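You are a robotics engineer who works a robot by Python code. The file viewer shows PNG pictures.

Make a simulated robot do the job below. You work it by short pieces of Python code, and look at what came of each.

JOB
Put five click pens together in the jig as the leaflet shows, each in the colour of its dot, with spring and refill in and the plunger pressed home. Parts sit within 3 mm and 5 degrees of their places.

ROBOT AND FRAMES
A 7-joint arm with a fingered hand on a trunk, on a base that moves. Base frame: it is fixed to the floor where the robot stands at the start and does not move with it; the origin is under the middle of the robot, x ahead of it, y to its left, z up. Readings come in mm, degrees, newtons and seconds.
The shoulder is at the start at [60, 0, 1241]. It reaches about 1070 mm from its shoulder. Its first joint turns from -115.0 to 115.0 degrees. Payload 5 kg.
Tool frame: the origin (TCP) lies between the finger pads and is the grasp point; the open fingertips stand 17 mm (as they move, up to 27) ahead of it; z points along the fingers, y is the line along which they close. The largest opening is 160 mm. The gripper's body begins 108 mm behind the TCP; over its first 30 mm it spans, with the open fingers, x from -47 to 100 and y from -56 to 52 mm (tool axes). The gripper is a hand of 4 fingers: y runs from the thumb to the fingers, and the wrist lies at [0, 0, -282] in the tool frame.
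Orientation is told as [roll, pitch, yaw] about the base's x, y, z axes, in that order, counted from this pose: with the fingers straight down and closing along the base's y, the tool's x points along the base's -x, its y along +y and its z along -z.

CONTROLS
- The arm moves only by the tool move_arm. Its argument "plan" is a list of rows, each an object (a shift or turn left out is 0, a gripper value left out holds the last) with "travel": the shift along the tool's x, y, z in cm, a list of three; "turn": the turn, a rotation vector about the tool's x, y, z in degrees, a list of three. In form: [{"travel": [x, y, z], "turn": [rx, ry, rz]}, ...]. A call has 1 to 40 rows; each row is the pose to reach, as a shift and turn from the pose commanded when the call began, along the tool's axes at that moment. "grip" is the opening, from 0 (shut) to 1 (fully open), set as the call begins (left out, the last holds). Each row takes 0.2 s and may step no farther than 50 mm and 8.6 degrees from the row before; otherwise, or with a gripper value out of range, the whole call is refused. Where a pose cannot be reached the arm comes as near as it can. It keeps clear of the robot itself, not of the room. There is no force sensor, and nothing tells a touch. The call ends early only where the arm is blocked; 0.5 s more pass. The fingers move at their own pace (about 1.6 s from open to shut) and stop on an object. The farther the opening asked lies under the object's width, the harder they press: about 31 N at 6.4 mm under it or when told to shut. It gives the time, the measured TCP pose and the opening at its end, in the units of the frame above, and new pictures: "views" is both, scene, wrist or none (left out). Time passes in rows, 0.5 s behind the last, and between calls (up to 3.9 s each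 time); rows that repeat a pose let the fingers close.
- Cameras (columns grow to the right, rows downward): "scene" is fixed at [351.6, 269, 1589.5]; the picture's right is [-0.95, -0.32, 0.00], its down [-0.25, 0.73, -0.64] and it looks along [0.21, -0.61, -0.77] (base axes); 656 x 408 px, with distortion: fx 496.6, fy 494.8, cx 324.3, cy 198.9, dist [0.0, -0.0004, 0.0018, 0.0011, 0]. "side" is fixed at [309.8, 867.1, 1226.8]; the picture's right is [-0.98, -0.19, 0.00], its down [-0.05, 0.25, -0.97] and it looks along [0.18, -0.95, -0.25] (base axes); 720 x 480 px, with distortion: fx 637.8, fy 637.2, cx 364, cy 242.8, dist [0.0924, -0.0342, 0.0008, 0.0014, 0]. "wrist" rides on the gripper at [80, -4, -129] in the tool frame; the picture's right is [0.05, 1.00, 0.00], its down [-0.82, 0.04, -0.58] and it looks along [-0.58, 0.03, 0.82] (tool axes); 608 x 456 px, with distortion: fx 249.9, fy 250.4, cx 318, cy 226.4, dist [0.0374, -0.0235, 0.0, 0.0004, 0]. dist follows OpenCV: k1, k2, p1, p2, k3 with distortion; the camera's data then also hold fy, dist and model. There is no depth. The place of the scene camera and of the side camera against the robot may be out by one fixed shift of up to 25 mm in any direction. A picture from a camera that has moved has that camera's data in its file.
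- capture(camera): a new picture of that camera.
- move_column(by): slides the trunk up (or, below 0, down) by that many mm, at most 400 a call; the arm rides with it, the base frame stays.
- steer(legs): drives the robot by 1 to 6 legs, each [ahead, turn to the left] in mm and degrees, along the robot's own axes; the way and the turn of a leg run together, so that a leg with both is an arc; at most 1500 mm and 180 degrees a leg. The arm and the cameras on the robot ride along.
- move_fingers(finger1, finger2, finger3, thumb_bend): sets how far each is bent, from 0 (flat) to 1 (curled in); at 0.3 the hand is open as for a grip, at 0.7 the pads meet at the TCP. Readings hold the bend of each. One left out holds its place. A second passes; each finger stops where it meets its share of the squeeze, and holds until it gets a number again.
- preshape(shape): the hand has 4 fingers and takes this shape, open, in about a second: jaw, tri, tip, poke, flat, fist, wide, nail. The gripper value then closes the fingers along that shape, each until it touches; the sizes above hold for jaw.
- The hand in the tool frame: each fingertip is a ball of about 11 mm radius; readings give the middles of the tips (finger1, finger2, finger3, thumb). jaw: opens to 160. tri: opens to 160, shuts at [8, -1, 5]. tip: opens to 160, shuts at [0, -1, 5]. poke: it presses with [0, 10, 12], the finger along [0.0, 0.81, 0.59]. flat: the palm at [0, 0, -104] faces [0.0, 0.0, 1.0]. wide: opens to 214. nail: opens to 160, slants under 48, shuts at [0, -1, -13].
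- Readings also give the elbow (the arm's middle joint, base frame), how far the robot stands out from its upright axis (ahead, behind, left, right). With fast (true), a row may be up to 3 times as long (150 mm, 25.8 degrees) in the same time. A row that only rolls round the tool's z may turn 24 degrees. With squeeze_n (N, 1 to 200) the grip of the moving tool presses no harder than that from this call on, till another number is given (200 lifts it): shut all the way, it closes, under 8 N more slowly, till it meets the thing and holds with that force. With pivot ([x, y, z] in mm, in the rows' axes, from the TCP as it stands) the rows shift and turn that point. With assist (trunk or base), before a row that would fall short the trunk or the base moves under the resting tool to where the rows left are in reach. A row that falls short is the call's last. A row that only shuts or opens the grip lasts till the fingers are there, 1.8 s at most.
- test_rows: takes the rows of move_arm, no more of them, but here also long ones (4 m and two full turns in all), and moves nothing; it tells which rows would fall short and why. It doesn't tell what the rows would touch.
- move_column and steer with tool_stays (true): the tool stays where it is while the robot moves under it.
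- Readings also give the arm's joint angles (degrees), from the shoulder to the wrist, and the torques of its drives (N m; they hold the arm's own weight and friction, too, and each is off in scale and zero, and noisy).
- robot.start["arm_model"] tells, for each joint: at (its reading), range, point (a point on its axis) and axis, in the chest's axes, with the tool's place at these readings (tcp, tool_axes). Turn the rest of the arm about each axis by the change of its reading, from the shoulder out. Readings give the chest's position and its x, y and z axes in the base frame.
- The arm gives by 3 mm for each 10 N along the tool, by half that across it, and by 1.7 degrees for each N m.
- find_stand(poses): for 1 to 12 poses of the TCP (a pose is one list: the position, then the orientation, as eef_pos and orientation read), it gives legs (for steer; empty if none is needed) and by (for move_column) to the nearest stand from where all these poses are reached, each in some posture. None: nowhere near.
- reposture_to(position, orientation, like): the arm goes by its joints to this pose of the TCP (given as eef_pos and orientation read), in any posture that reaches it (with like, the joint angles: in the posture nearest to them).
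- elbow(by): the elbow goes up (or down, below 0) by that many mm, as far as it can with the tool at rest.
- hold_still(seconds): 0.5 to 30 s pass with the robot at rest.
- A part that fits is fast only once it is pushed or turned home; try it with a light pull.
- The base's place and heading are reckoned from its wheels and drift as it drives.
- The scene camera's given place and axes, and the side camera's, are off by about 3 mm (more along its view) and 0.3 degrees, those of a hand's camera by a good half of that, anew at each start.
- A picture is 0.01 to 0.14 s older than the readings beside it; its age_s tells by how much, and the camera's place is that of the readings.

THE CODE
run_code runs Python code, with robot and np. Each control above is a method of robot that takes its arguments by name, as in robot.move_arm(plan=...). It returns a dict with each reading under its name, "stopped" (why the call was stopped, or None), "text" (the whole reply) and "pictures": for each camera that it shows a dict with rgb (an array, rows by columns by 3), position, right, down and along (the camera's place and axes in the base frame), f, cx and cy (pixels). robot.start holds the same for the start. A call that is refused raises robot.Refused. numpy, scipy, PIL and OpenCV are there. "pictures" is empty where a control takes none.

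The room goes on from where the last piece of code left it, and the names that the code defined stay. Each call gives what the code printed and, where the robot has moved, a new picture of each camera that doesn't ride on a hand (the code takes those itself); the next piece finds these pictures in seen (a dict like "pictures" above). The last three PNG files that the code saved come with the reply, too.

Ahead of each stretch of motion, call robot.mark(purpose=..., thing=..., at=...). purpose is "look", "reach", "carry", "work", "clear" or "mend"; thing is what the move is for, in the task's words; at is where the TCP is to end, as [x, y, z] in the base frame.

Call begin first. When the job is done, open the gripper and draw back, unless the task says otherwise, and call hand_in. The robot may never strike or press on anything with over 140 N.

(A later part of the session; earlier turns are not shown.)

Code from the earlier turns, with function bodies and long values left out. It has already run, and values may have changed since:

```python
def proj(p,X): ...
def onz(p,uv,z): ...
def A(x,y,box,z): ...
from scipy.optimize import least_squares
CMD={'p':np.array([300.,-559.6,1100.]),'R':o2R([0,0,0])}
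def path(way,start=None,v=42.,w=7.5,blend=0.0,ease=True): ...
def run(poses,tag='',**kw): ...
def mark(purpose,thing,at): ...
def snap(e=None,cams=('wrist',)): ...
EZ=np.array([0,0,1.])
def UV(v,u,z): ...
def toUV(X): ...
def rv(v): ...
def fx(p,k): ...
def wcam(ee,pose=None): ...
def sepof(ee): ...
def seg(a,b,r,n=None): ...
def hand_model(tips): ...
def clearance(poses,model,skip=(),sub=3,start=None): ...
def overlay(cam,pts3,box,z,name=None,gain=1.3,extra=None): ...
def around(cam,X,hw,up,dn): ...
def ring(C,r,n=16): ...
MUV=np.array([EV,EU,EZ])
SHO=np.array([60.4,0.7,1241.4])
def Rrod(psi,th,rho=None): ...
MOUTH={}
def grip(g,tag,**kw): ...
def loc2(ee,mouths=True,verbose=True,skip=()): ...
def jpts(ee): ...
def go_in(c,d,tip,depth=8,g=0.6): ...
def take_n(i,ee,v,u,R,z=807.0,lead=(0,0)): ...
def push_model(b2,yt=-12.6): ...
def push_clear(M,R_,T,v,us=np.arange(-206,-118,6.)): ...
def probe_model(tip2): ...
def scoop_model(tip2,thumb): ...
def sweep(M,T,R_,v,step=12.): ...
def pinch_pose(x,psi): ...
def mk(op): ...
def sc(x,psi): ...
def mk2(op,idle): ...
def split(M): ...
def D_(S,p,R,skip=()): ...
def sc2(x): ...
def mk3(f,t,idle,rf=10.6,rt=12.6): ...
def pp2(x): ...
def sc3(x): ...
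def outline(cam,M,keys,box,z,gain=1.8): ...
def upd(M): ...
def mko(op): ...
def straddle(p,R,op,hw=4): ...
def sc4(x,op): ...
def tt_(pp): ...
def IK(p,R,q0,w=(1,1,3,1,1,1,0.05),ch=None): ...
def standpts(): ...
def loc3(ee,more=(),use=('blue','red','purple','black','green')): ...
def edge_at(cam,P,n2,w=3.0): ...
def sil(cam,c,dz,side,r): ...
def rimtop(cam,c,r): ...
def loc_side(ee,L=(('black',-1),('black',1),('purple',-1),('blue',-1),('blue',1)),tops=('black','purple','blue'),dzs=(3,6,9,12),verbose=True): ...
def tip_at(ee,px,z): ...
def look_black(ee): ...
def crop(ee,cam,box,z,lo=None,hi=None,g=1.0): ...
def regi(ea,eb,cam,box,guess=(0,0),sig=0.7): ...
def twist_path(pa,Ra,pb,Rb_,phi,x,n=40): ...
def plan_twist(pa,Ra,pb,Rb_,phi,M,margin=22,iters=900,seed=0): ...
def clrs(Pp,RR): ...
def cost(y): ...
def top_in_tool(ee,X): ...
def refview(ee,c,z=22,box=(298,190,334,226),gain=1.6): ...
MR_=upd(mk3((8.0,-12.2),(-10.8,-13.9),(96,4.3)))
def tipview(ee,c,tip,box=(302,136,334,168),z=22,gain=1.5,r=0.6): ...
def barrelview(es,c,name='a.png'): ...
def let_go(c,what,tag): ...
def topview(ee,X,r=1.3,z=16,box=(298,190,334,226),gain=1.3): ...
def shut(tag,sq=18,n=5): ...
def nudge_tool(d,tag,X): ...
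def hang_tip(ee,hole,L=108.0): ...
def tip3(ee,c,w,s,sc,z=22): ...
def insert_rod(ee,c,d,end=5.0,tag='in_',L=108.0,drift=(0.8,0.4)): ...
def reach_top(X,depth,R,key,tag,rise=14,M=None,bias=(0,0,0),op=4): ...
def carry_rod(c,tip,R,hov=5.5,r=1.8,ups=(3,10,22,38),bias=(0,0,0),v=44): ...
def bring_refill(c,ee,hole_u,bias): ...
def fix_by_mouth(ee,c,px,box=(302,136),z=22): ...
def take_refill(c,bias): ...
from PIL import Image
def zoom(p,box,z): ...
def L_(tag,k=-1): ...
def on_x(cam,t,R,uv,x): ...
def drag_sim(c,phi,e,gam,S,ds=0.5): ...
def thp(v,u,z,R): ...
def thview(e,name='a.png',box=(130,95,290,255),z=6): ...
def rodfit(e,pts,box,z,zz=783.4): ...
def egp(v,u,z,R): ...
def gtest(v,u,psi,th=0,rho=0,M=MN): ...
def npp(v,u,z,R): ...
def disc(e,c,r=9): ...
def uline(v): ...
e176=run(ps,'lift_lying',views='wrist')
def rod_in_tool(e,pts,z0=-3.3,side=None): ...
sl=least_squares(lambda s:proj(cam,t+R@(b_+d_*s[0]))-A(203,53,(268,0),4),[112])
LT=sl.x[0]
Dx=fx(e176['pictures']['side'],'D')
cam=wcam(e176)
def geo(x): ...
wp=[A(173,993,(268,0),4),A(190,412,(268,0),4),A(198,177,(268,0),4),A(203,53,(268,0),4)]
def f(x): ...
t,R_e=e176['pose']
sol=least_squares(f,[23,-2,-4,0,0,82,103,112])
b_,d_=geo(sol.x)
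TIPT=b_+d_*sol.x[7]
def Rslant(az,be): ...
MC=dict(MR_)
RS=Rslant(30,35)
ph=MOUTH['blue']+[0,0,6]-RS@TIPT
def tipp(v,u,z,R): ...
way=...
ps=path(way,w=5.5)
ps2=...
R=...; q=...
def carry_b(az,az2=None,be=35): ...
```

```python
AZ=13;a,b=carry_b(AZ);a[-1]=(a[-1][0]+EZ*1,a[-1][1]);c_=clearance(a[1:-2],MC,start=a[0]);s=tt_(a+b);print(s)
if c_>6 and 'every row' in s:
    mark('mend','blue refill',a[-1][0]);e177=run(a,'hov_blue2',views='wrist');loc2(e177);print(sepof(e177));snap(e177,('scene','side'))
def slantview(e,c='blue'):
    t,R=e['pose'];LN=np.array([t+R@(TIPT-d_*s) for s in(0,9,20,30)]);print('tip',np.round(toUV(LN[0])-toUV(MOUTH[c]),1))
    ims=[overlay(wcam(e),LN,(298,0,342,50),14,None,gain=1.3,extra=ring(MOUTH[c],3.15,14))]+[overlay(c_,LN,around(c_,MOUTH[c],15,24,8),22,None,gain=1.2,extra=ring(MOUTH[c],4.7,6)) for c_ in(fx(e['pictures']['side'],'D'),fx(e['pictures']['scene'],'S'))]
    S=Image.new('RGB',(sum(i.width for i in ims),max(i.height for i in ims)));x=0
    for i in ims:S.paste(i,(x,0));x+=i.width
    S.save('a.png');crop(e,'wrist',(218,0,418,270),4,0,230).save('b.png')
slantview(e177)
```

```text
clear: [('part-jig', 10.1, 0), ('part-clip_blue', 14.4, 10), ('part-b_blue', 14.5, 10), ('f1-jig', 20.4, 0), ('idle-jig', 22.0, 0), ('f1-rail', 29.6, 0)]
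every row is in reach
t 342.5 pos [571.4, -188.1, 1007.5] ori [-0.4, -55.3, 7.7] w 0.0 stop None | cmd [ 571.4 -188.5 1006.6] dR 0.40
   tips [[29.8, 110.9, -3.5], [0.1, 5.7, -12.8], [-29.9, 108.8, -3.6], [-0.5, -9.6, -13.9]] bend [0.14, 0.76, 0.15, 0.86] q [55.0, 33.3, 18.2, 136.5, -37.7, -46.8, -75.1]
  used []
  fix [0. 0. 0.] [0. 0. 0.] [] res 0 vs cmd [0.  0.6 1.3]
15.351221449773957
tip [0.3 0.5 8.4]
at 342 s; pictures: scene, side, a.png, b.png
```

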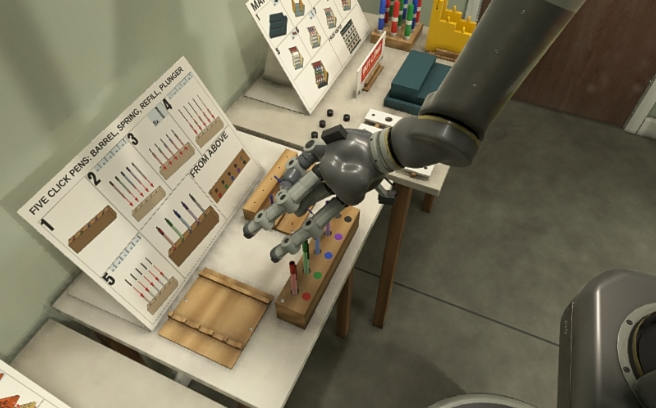

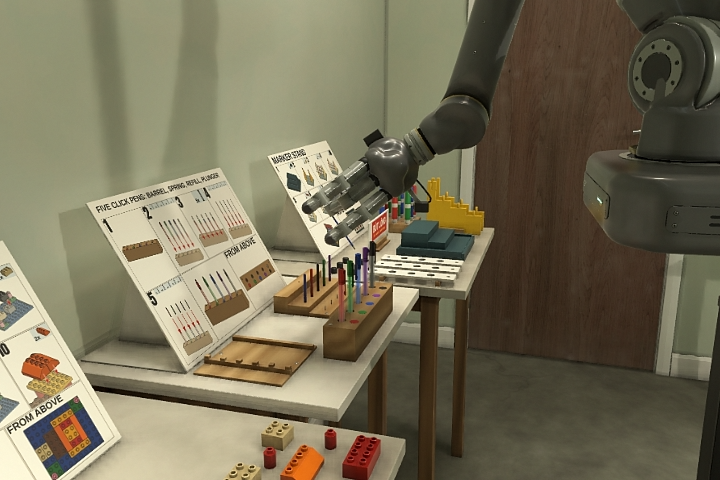

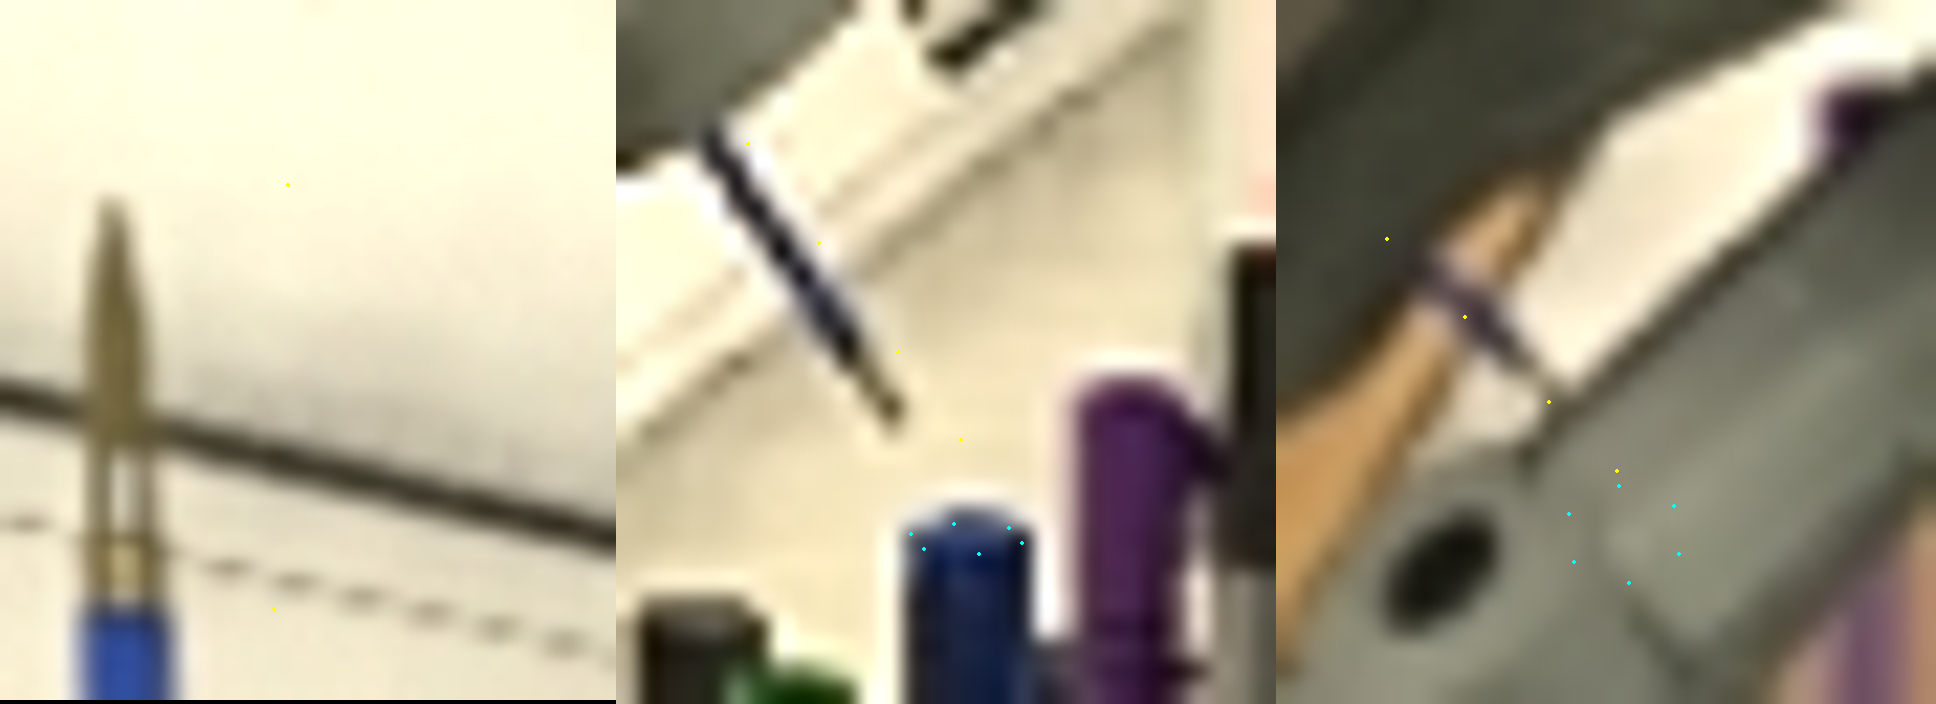

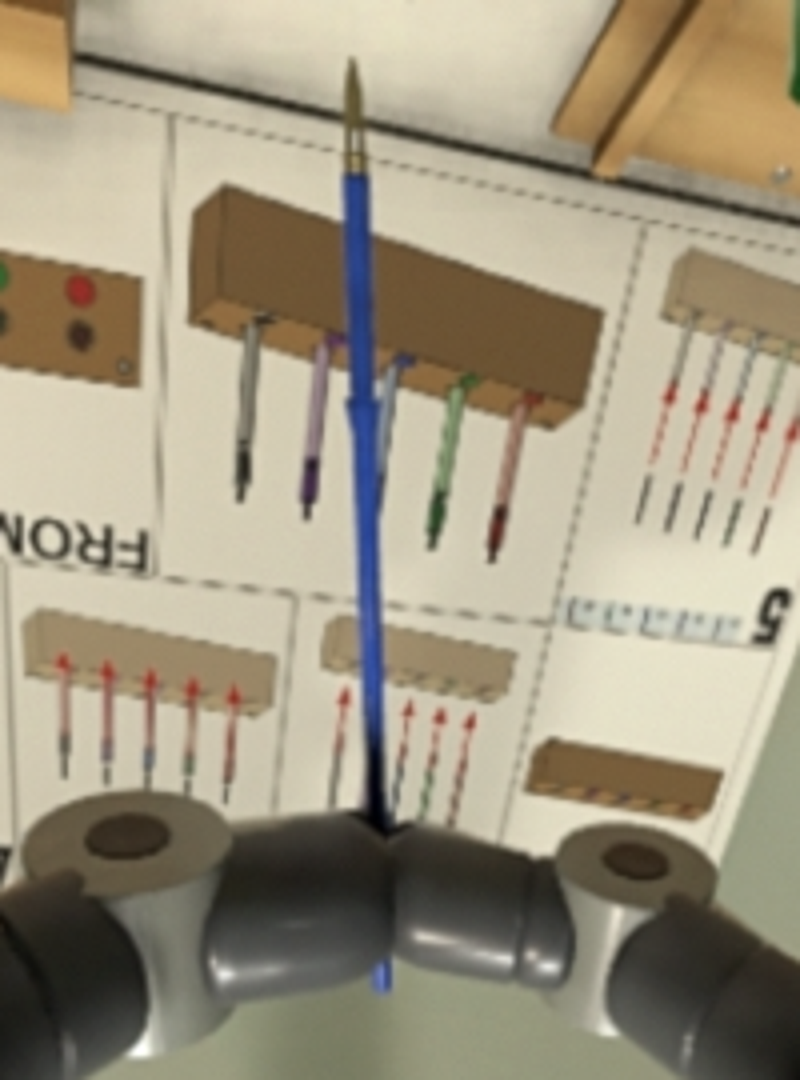

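```python
def fit_rod(e,wp,sp,scp,fixpose=True):
    Dx=fx(e['pictures']['side'],'D');Sx=fx(e['pictures']['scene'],'S');t0,R0=e['pose'];bD=around(Dx,MOUTH['blue'],15,24,8);bS=around(Sx,MOUTH['blue'],15,24,8)
    def dl(c,b,d,uv):
        p=proj(c,np.array([b+d*80,b+d*113]));n=np.array([p[1,1]-p[0,1],p[0,0]-p[1,0]]);return (uv-p[0])@n/np.linalg.norm(n)
    def f(x):
        b,d=geo(x);t=t0+x[5:8];R=rv(x[8:11])@R0;cam=wcam(e,(t,R));B,D=t+R@b,R@d
        r=[(proj(cam,B+D*s)-uv)/0.3 for s,uv in wp]+[x[5:8]/0.6,x[8:11]/0.12,[(x[2]+4.8)/0.8]]
        for c,bx,off,pts in((Dx,bD,(2,-8),sp),(Sx,bS,(3,-5),scp)):
            for s,p in pts:
                uv=np.array(A(p[0]-off[0],p[1]-off[1],bx,22))
                r.append([dl(c,B,D,uv)/0.2] if s is None else (proj(c,B+D*s)-uv)/0.5)
        return np.concatenate(r)
    sol=least_squares(f,[24,-2,-5,0,0,0,0,0,0,0,0]);x=sol.x;b,d=geo(x);t=t0+x[5:8];R=rv(x[8:11])@R0
    print(np.round(x,2),'res',np.round(sol.fun,1));T=t+R@(b+d*113.5);J=sol.jac;print('tip-mouth',np.round(toUV(T)-toUV(MOUTH['blue']),2),'dir',np.round(MUV@R@d,3))
    return T,R@d,b,d,(t,R)
wp=[(0,A(382,992,(218,0),4)),(84.1,A(361,404,(218,0),4)),(104.8,A(124,607,(298,0),14)),(113.8,A(113,198,(298,0),14))]
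T,Dw,b_,d_,pz=fit_rod(e177,wp,[(None,(102,150)),(None,(170,250)),(104.8,(240,358)),(112.5,(280,420))],[(None,(170,285)),(None,(214,322)),(None,(246,356))])
```

```text
[23.72 -2.35 -4.4  -0.07  0.04  0.54 -0.64  0.09 -0.03 -0.02  0.03] res [-0.4  0.1  1.2 -0.4 -0.3  0.1 -0.8  0.3  0.9 -1.1  0.1 -0.3 -0.1  0.2
  0.5 -0.4 -0.4  0.1 -0.6  1.1  0.6 -0.1  0.9  0.5]
tip-mouth [ 5.78 -4.05  6.39] dir [-0.508 -0.19  -0.84 ]
at 342 s; pictures: none, as the robot has not moved
```

```python
TIPT=b_+d_*113.5;MC['part']=np.array(seg(b_,TIPT,1.6))
tb=pz[0]+pz[1]@TIPT-(CMD['p']+CMD['R']@TIPT);print('bias',np.round(MUV@tb,1))
axr=np.cross(Dw,-EZ);angr=np.degrees(np.arcsin(np.linalg.norm(axr)));axr/=np.linalg.norm(axr);R0c=CMD['R'].copy();print(angr)
def Rb(be):return rv(axr*(angr-be))@R0c
def tp(dv,du,dz,be):R=Rb(be);return (MOUTH['blue']+MUV.T@np.array([dv,du,dz])-R@TIPT-tb,R)
ps=path([tp(2,-1,4.5,26)+(4,),tp(0.3,0,2.5,20)+(3,)],w=4)
rest=path([tp(-0.5,0,-3,18)+(3,),tp(-0.7,0,-9,9),tp(-0.3,0,-20,2),tp(0,0,-50,0)],start=ps[-1],w=4,v=10)
print(len(ps),tt_(ps+rest));clearance(ps+rest,MC,skip=(('part','b_blue'),('part','clip_blue')))
mark('mend','blue refill',ps[-1][0]);e178=run(ps,'near_blue2',views='wrist');loc2(e178);print(sepof(e178));snap(e178,('scene','side'));slantview(e178)
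```

```text
bias [ 1.1 -0.3  1.1]
32.85239212642577
8 every row is in reach
  clear: [('f1-clip_red', 7.8, 17), ('f1-b_red', 9.7, 17), ('th-clip_purple', 23.1, 17), ('th-b_purple', 23.4, 17), ('idle-clip_red', 25.5, 17), ('th-clip_blue', 25.8, 17)]
t 344.6 pos [548.1, -189.0, 1013.1] ori [4.4, -67.8, 3.7] w 0.0 stop None | cmd [ 549.5 -188.4 1012.6] dR 0.35
   tips [[30.4, 113.8, -6.2], [0.1, 5.7, -12.8], [-30.1, 114.3, -6.2], [-0.5, -9.6, -13.9]] bend [0.11, 0.76, 0.12, 0.85] q [63.3, 41.3, 18.5, 139.5, -35.9, -67.6, -76.7]
  used ['m_blue']
  fix [ 0.12 -0.49  0.05] [-0.01 -0.    0.  ] [] res 0.2 vs cmd [-0.5 -0.9  0.4]
15.351221449773957
tip [-0.9 -0.8  1.7]
at 345 s; pictures: scene, side, a.png, b.png
```

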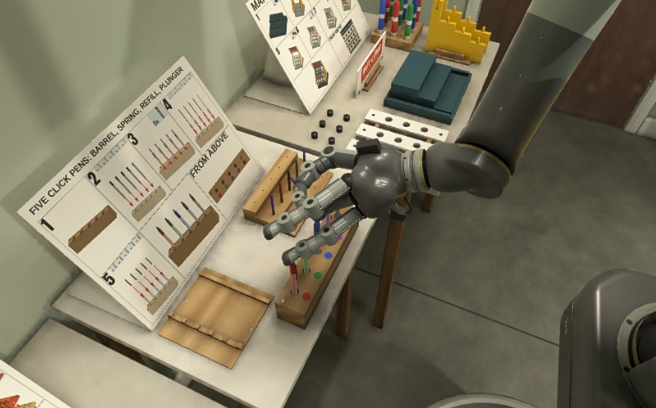

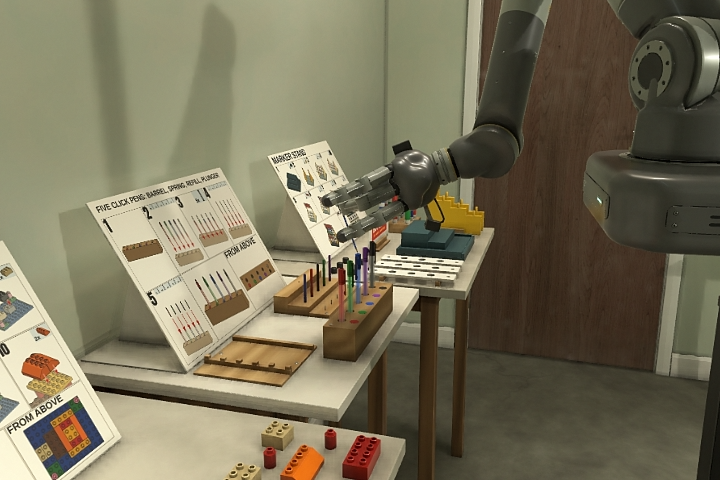

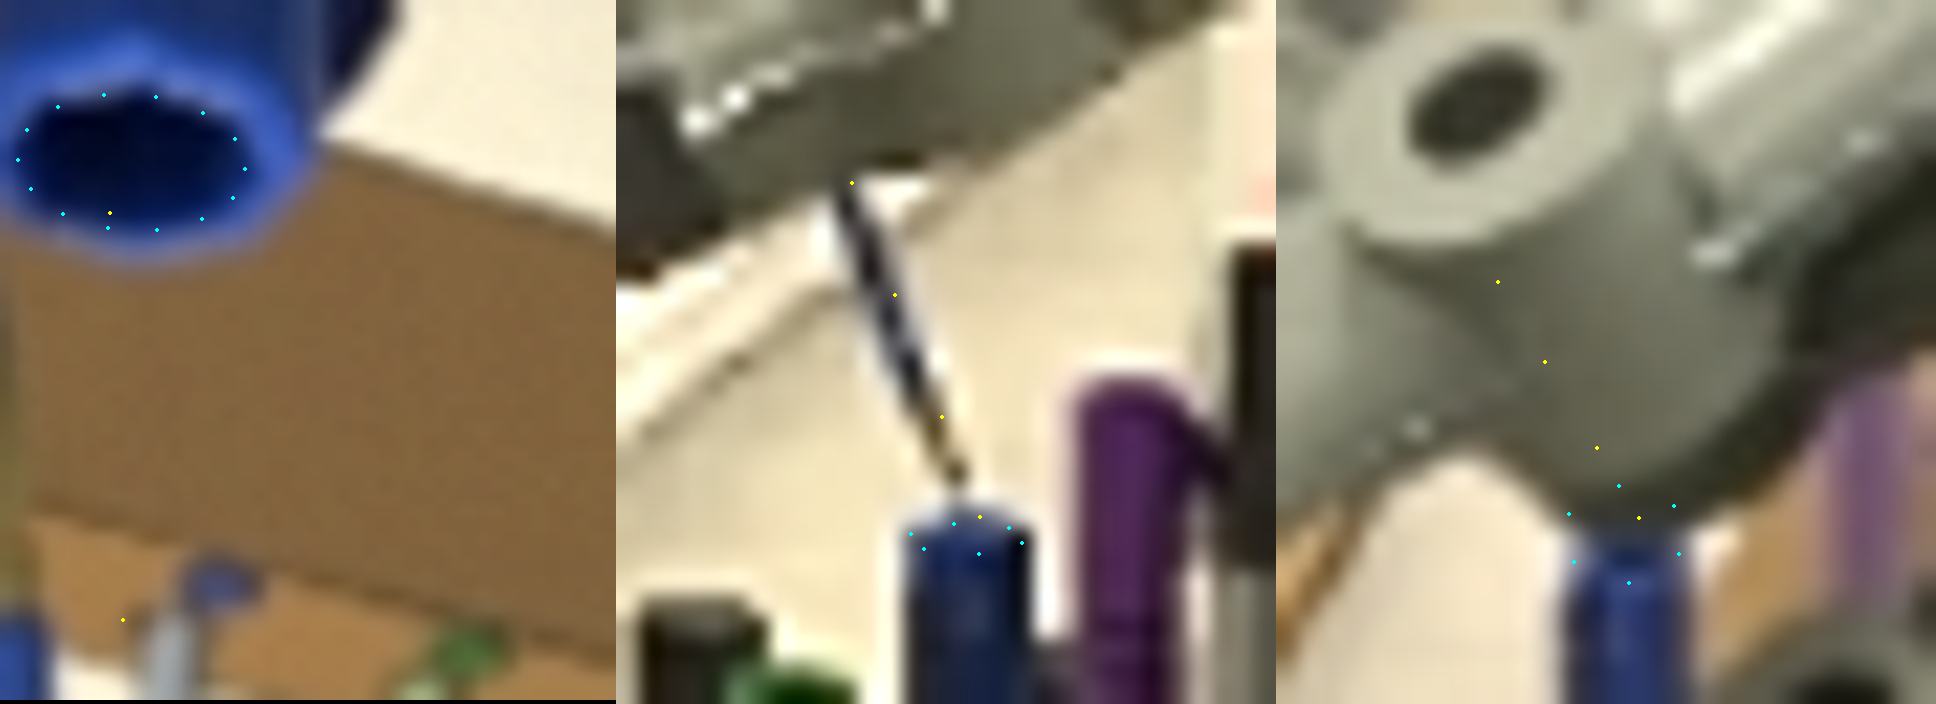

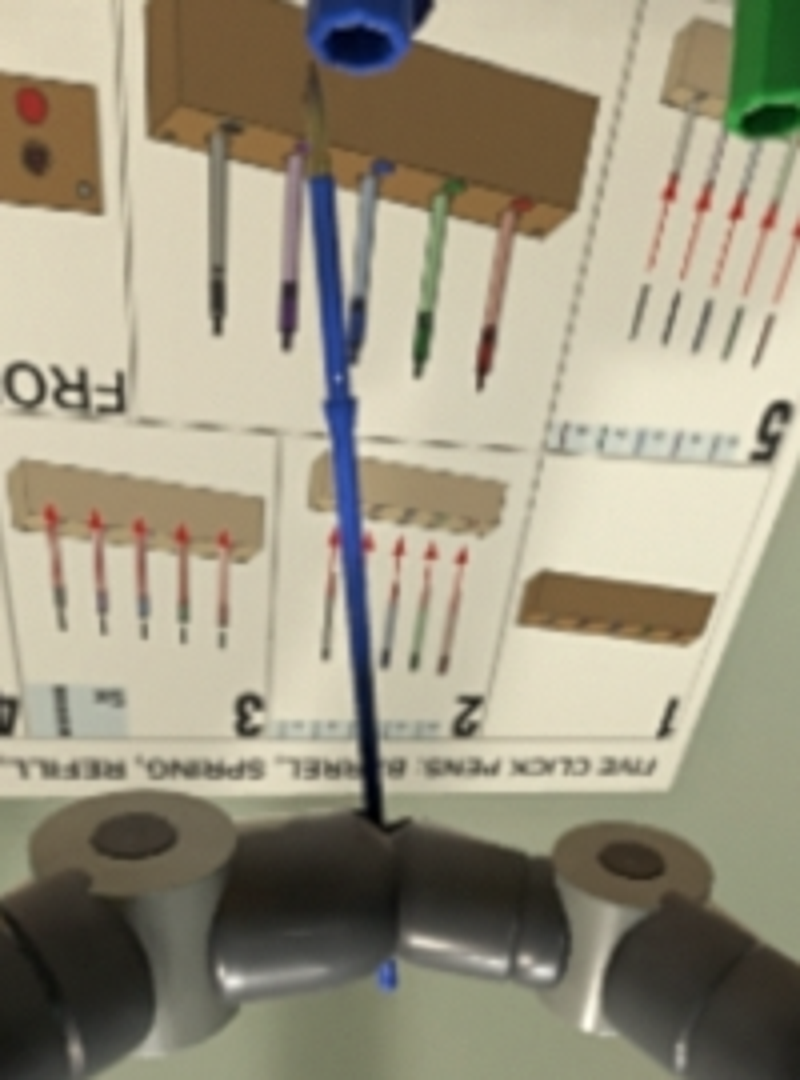

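```python
wp=[(0,A(389,990,(218,0),4)),(84.1,A(340,404,(218,0),4)),(104.8,A(321,176,(218,0),4)),(113.8,A(312,58,(218,0),4))]
T,Dw,b_,d_,pz=fit_rod(e178,wp,[(None,(232,210)),(None,(272,310)),(104.8,(308,405)),(112.5,(345,478))],[])
t,R=pz;cam=wcam(e178,pz);print('mouth px',proj(cam,MOUTH['blue']),A(135,160,(298,0),14))
mw=onz(cam,A(135,160,(298,0),14),MOUTH['blue'][2]);dyw=(mw-MOUTH['blue'])@R[:,1];print('mouth y shift',dyw)
TIPT=b_+d_*113.5+np.array([0,-1.7-dyw,0]);d_=(TIPT-np.array([0,-2.3,-4.4]));d_/=np.linalg.norm(d_);Dw=R@d_
tb=t+R@TIPT-(CMD['p']+CMD['R']@TIPT);print('bias',np.round(MUV@tb,1),'tip',np.round(toUV(t+R@TIPT)-toUV(MOUTH['blue']),1))
axr=np.cross(Dw,-EZ);angr=np.degrees(np.arcsin(np.linalg.norm(axr)));axr/=np.linalg.norm(axr);R0c=CMD['R'].copy();print(angr,np.round(MUV@Dw,2))
o=toUV(t+R@TIPT)-toUV(MOUTH['blue'])
ps=[tp(o[0]*0.2+0.4,o[1]*0.2,o[2],angr),tp(0.5,0,o[2]-0.7,angr),tp(0.3,0,-1.2,angr-0.5),tp(-0.4,0,-4.5,angr-2.5),tp(-0.8,0,-7.5,angr-5.5)]
print(tt_(ps))
```

```text
[23.68 -2.21 -3.94 -0.11  0.04  0.91  0.21 -0.07  0.01 -0.04  0.  ] res [-0.1  0.2  0.1 -0.6  0.2 -0.9 -0.2  1.2  1.5  0.3 -0.1  0.1 -0.3  0.
  1.1 -0.7 -0.4  0.2 -0.1 -0.2  0.9]
tip-mouth [ 1.74 -4.02  1.51] dir [-0.307 -0.16  -0.938]
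mouth px [306.61261083  10.00350932] (307.14285714285717, 10.928571428571429)
mouth y shift 0.1909584119035974
bias [ 0.9 -0.8  0.2] tip [ 2.2 -5.9  1.5]
20.24343951117513 [-0.3  -0.18 -0.94]
every row is in reach
at 345 s; pictures: scene, side
```

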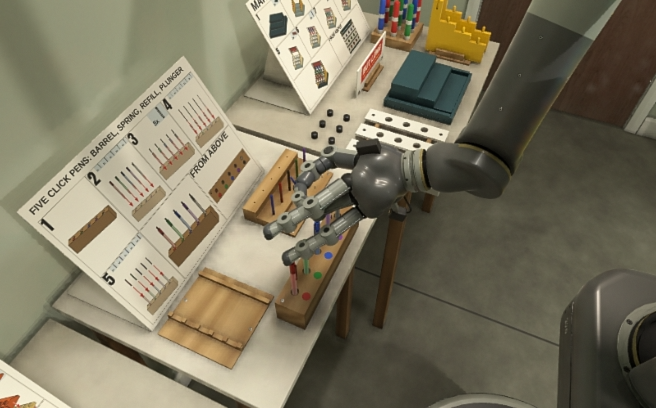

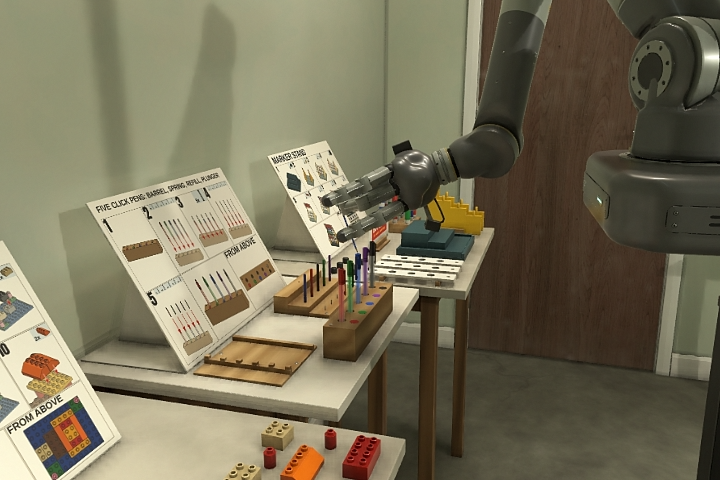

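```python
ps[0]=(ps[0][0]+EZ*0.4,ps[0][1]);ps[1]=(ps[1][0]+EZ*0.6,ps[1][1])
e179=run(ps,'in_blue2',views='wrist');loc2(e179,skip=('blue',));print(sepof(e179));snap(e179,('scene','side'));slantview(e179)
```

```text
t 346.0 pos [539.8, -186.4, 1006.8] ori [11.4, -72.6, -2.9] w 0.0 stop None | cmd [ 539.8 -185.7 1006.7] dR 0.34
   tips [[30.4, 113.8, -6.2], [0.1, 5.7, -12.8], [-30.1, 114.3, -6.2], [-0.5, -9.6, -13.9]] bend [0.11, 0.76, 0.11, 0.85] q [66.3, 46.9, 18.6, 139.3, -36.5, -74.9, -77.1]
  used ['m_purple']
  fix [ 0.03  0.83 -0.11] [ 0.02 -0.   -0.  ] [] res 0.2 vs cmd [0.3 0.2 0.1]
15.351221449773957
tip [-1.4  0.9 -7.6]
at 346 s; pictures: scene, side, a.png, b.png
```

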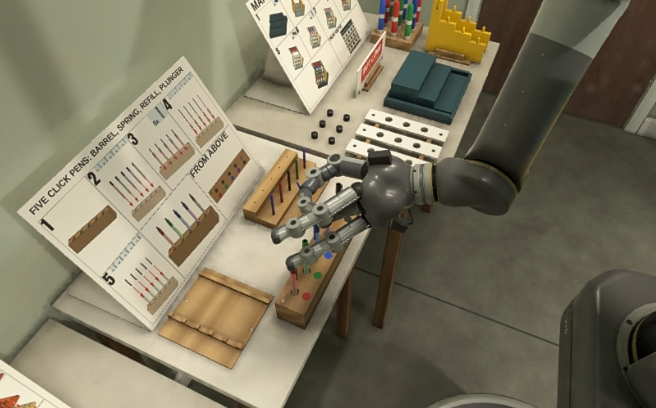

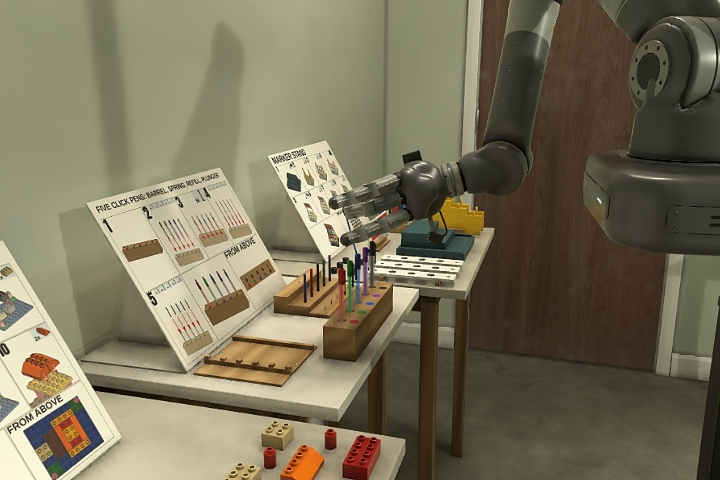

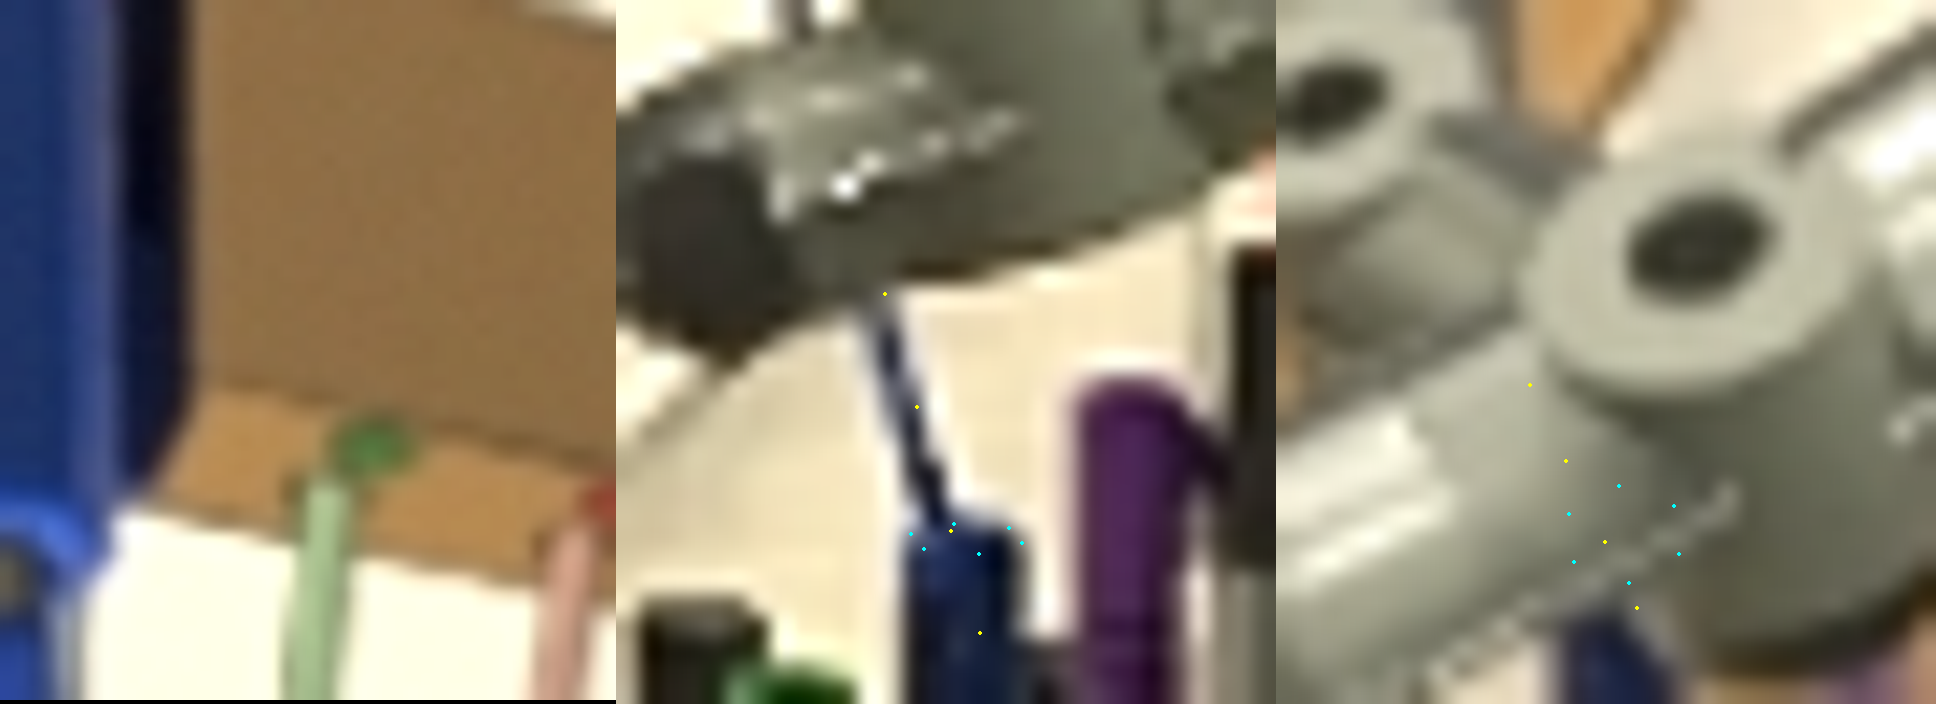

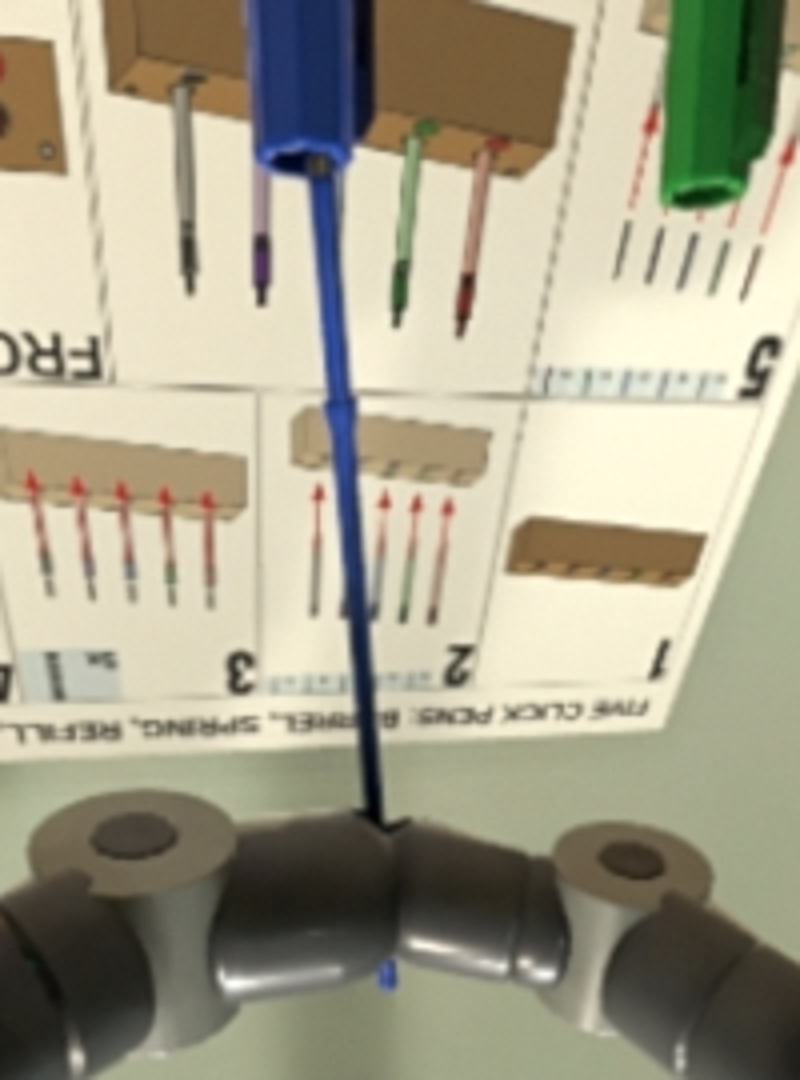

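```python
t,R=e179['pose'];TIPT=TIPT+np.array([0,1.9,0]);d_=(TIPT-np.array([0,-2.3,-4.2]));d_/=np.linalg.norm(d_);Dw=R@d_
tb=t+R@TIPT-(CMD['p']+CMD['R']@TIPT);o=toUV(t+R@TIPT)-toUV(MOUTH['blue']);print('bias',np.round(MUV@tb,1),'tip',np.round(o,1))
axr=np.cross(Dw,-EZ);angr=np.degrees(np.arcsin(np.linalg.norm(axr)));axr/=np.linalg.norm(axr);R0c=CMD['R'].copy();print(angr,np.round(MUV@Dw,2))
MC['part']=np.array(seg(TIPT-d_*113,TIPT,1.6));MC['f1']=hand_model(e179['fingertips'])['f1'];MC['f3']=hand_model(e179['fingertips'])['f3']
ps=[tp(-1.0,0.2,-9.5,angr-3.5),tp(-1.0,0,-13,6.5),tp(-0.6,0,-19,2.5),tp(0,0,-27,0),tp(0,0,-35,0),tp(0,0,-44,0),tp(0,0,-52,0),tp(0,0,-56,0)]
c_=clearance(ps,MC,skip=(('part','b_blue'),('part','clip_blue')));s=tt_(ps);print(s)
if c_>7 and 'every row' in s:
    mark('mend','blue refill',ps[-1][0]);e180=run(ps,'in_blue3',views='wrist');loc2(e180,skip=('blue',));snap(e180,('scene','side'));slantview(e180)
```

```text
bias [0.3 0.1 0.2] tip [-1.8  2.7 -7.5]
14.865694953617641 [-0.23 -0.11 -0.97]
  clear: [('th-clip_purple', 16.6, 7), ('th-b_purple', 17.0, 7), ('th-clip_blue', 20.6, 7), ('th-b_blue', 21.2, 7), ('f2-clip_blue', 24.5, 7), ('f2-b_blue', 25.0, 7)]
every row is in reach
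t 348.1 pos [520.8, -197.4, 962.3] ori [70.0, -83.4, -60.9] w 0.0 stop None | cmd [ 519.8 -196.4  962.3] dR 0.19
   tips [[30.4, 113.8, -6.2], [0.1, 5.7, -12.8], [-30.1, 114.3, -6.2], [-0.5, -9.6, -13.9]] bend [0.11, 0.76, 0.11, 0.85] q [73.7, 67.9, 16.9, 130.0, -44.0, -92.5, -77.0]
  used []
  fix [0. 0. 0.] [0. 0. 0.] [] res 0 vs cmd [ 0.6 -0.9  0.8]
tip [  0.7  -1.3 -55.3]
at 348 s; pictures: scene, side, a.png, b.png
```

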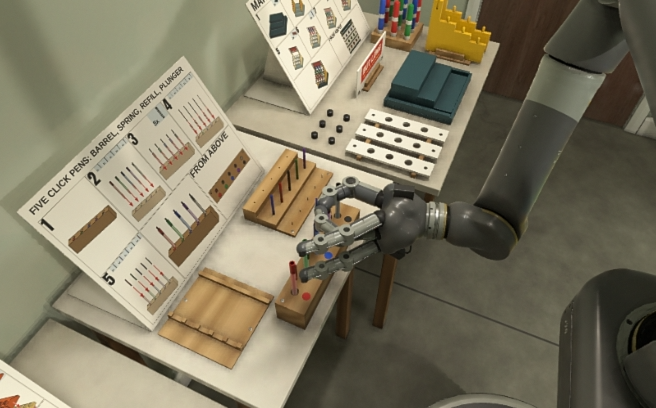

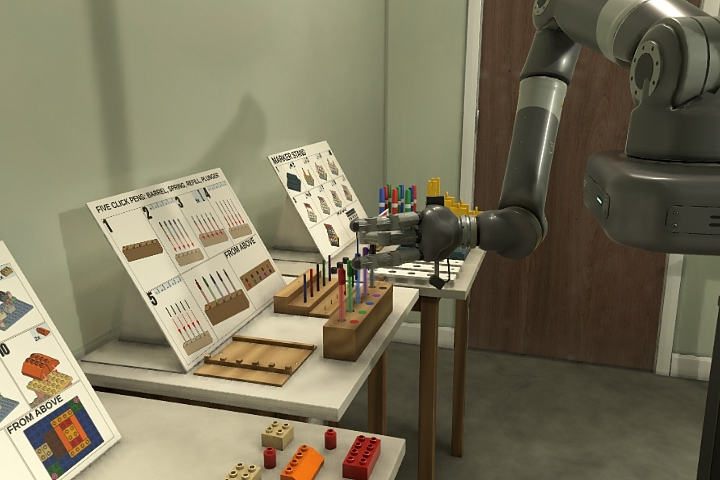

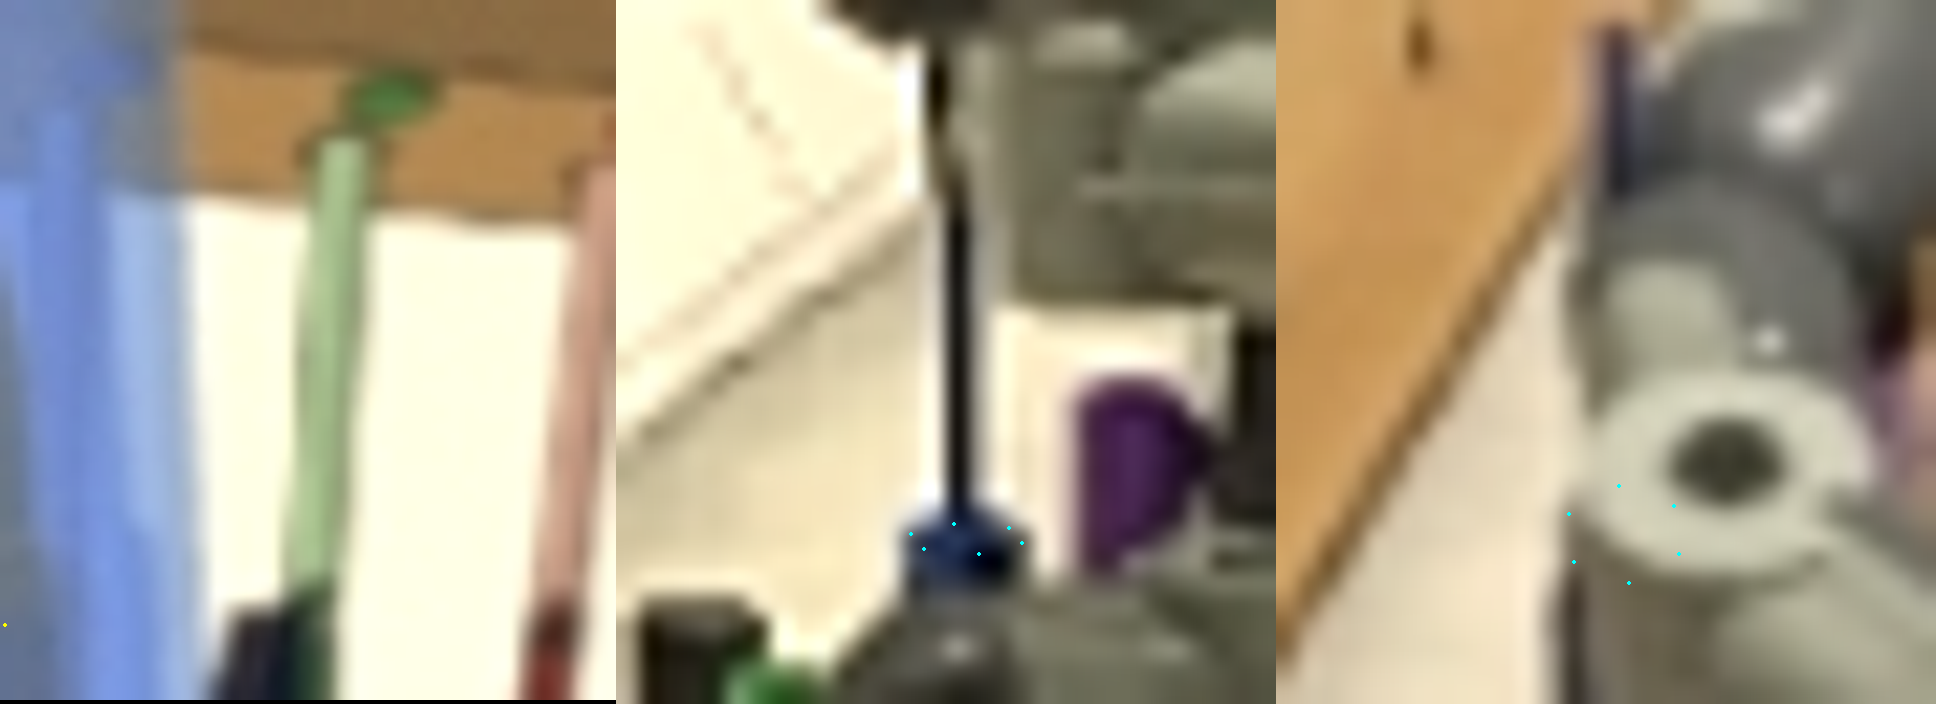

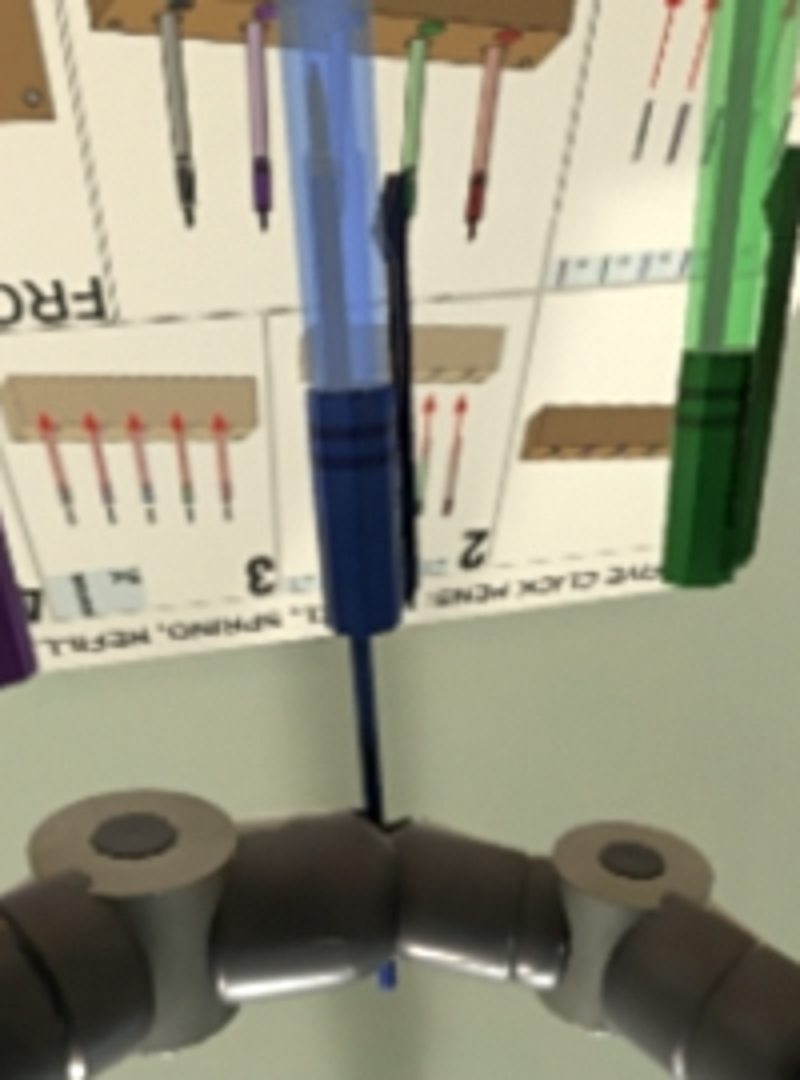

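```python
mark('clear','blue refill',CMD['p']);e181=grip(5/160,'rel_rblue',views='wrist');loc2(e181,skip=('blue',));snap(e181,('wrist','scene','side'))
crop(e181,'wrist',(148,0,488,270),4,0,230).save('a.png')
```

```text
t 349.3 pos [520.8, -197.4, 962.1] ori [69.8, -83.5, -60.5] w 4.8 stop None | cmd [ 519.8 -196.4  962.3] dR 0.37
   tips [[29.9, 122.7, -13.0], [-0.6, 13.1, -11.1], [-30.3, 123.4, -12.6], [-0.2, -15.3, -14.5]] bend [0.03, 0.73, 0.03, 0.86] q [73.7, 67.9, 16.9, 130.0, -44.0, -92.4, -77.0]
  used []
  fix [0. 0. 0.] [0. 0. 0.] [] res 0 vs cmd [ 0.5 -0.8  0.7]
at 349 s; pictures: scene, side, a.png
```

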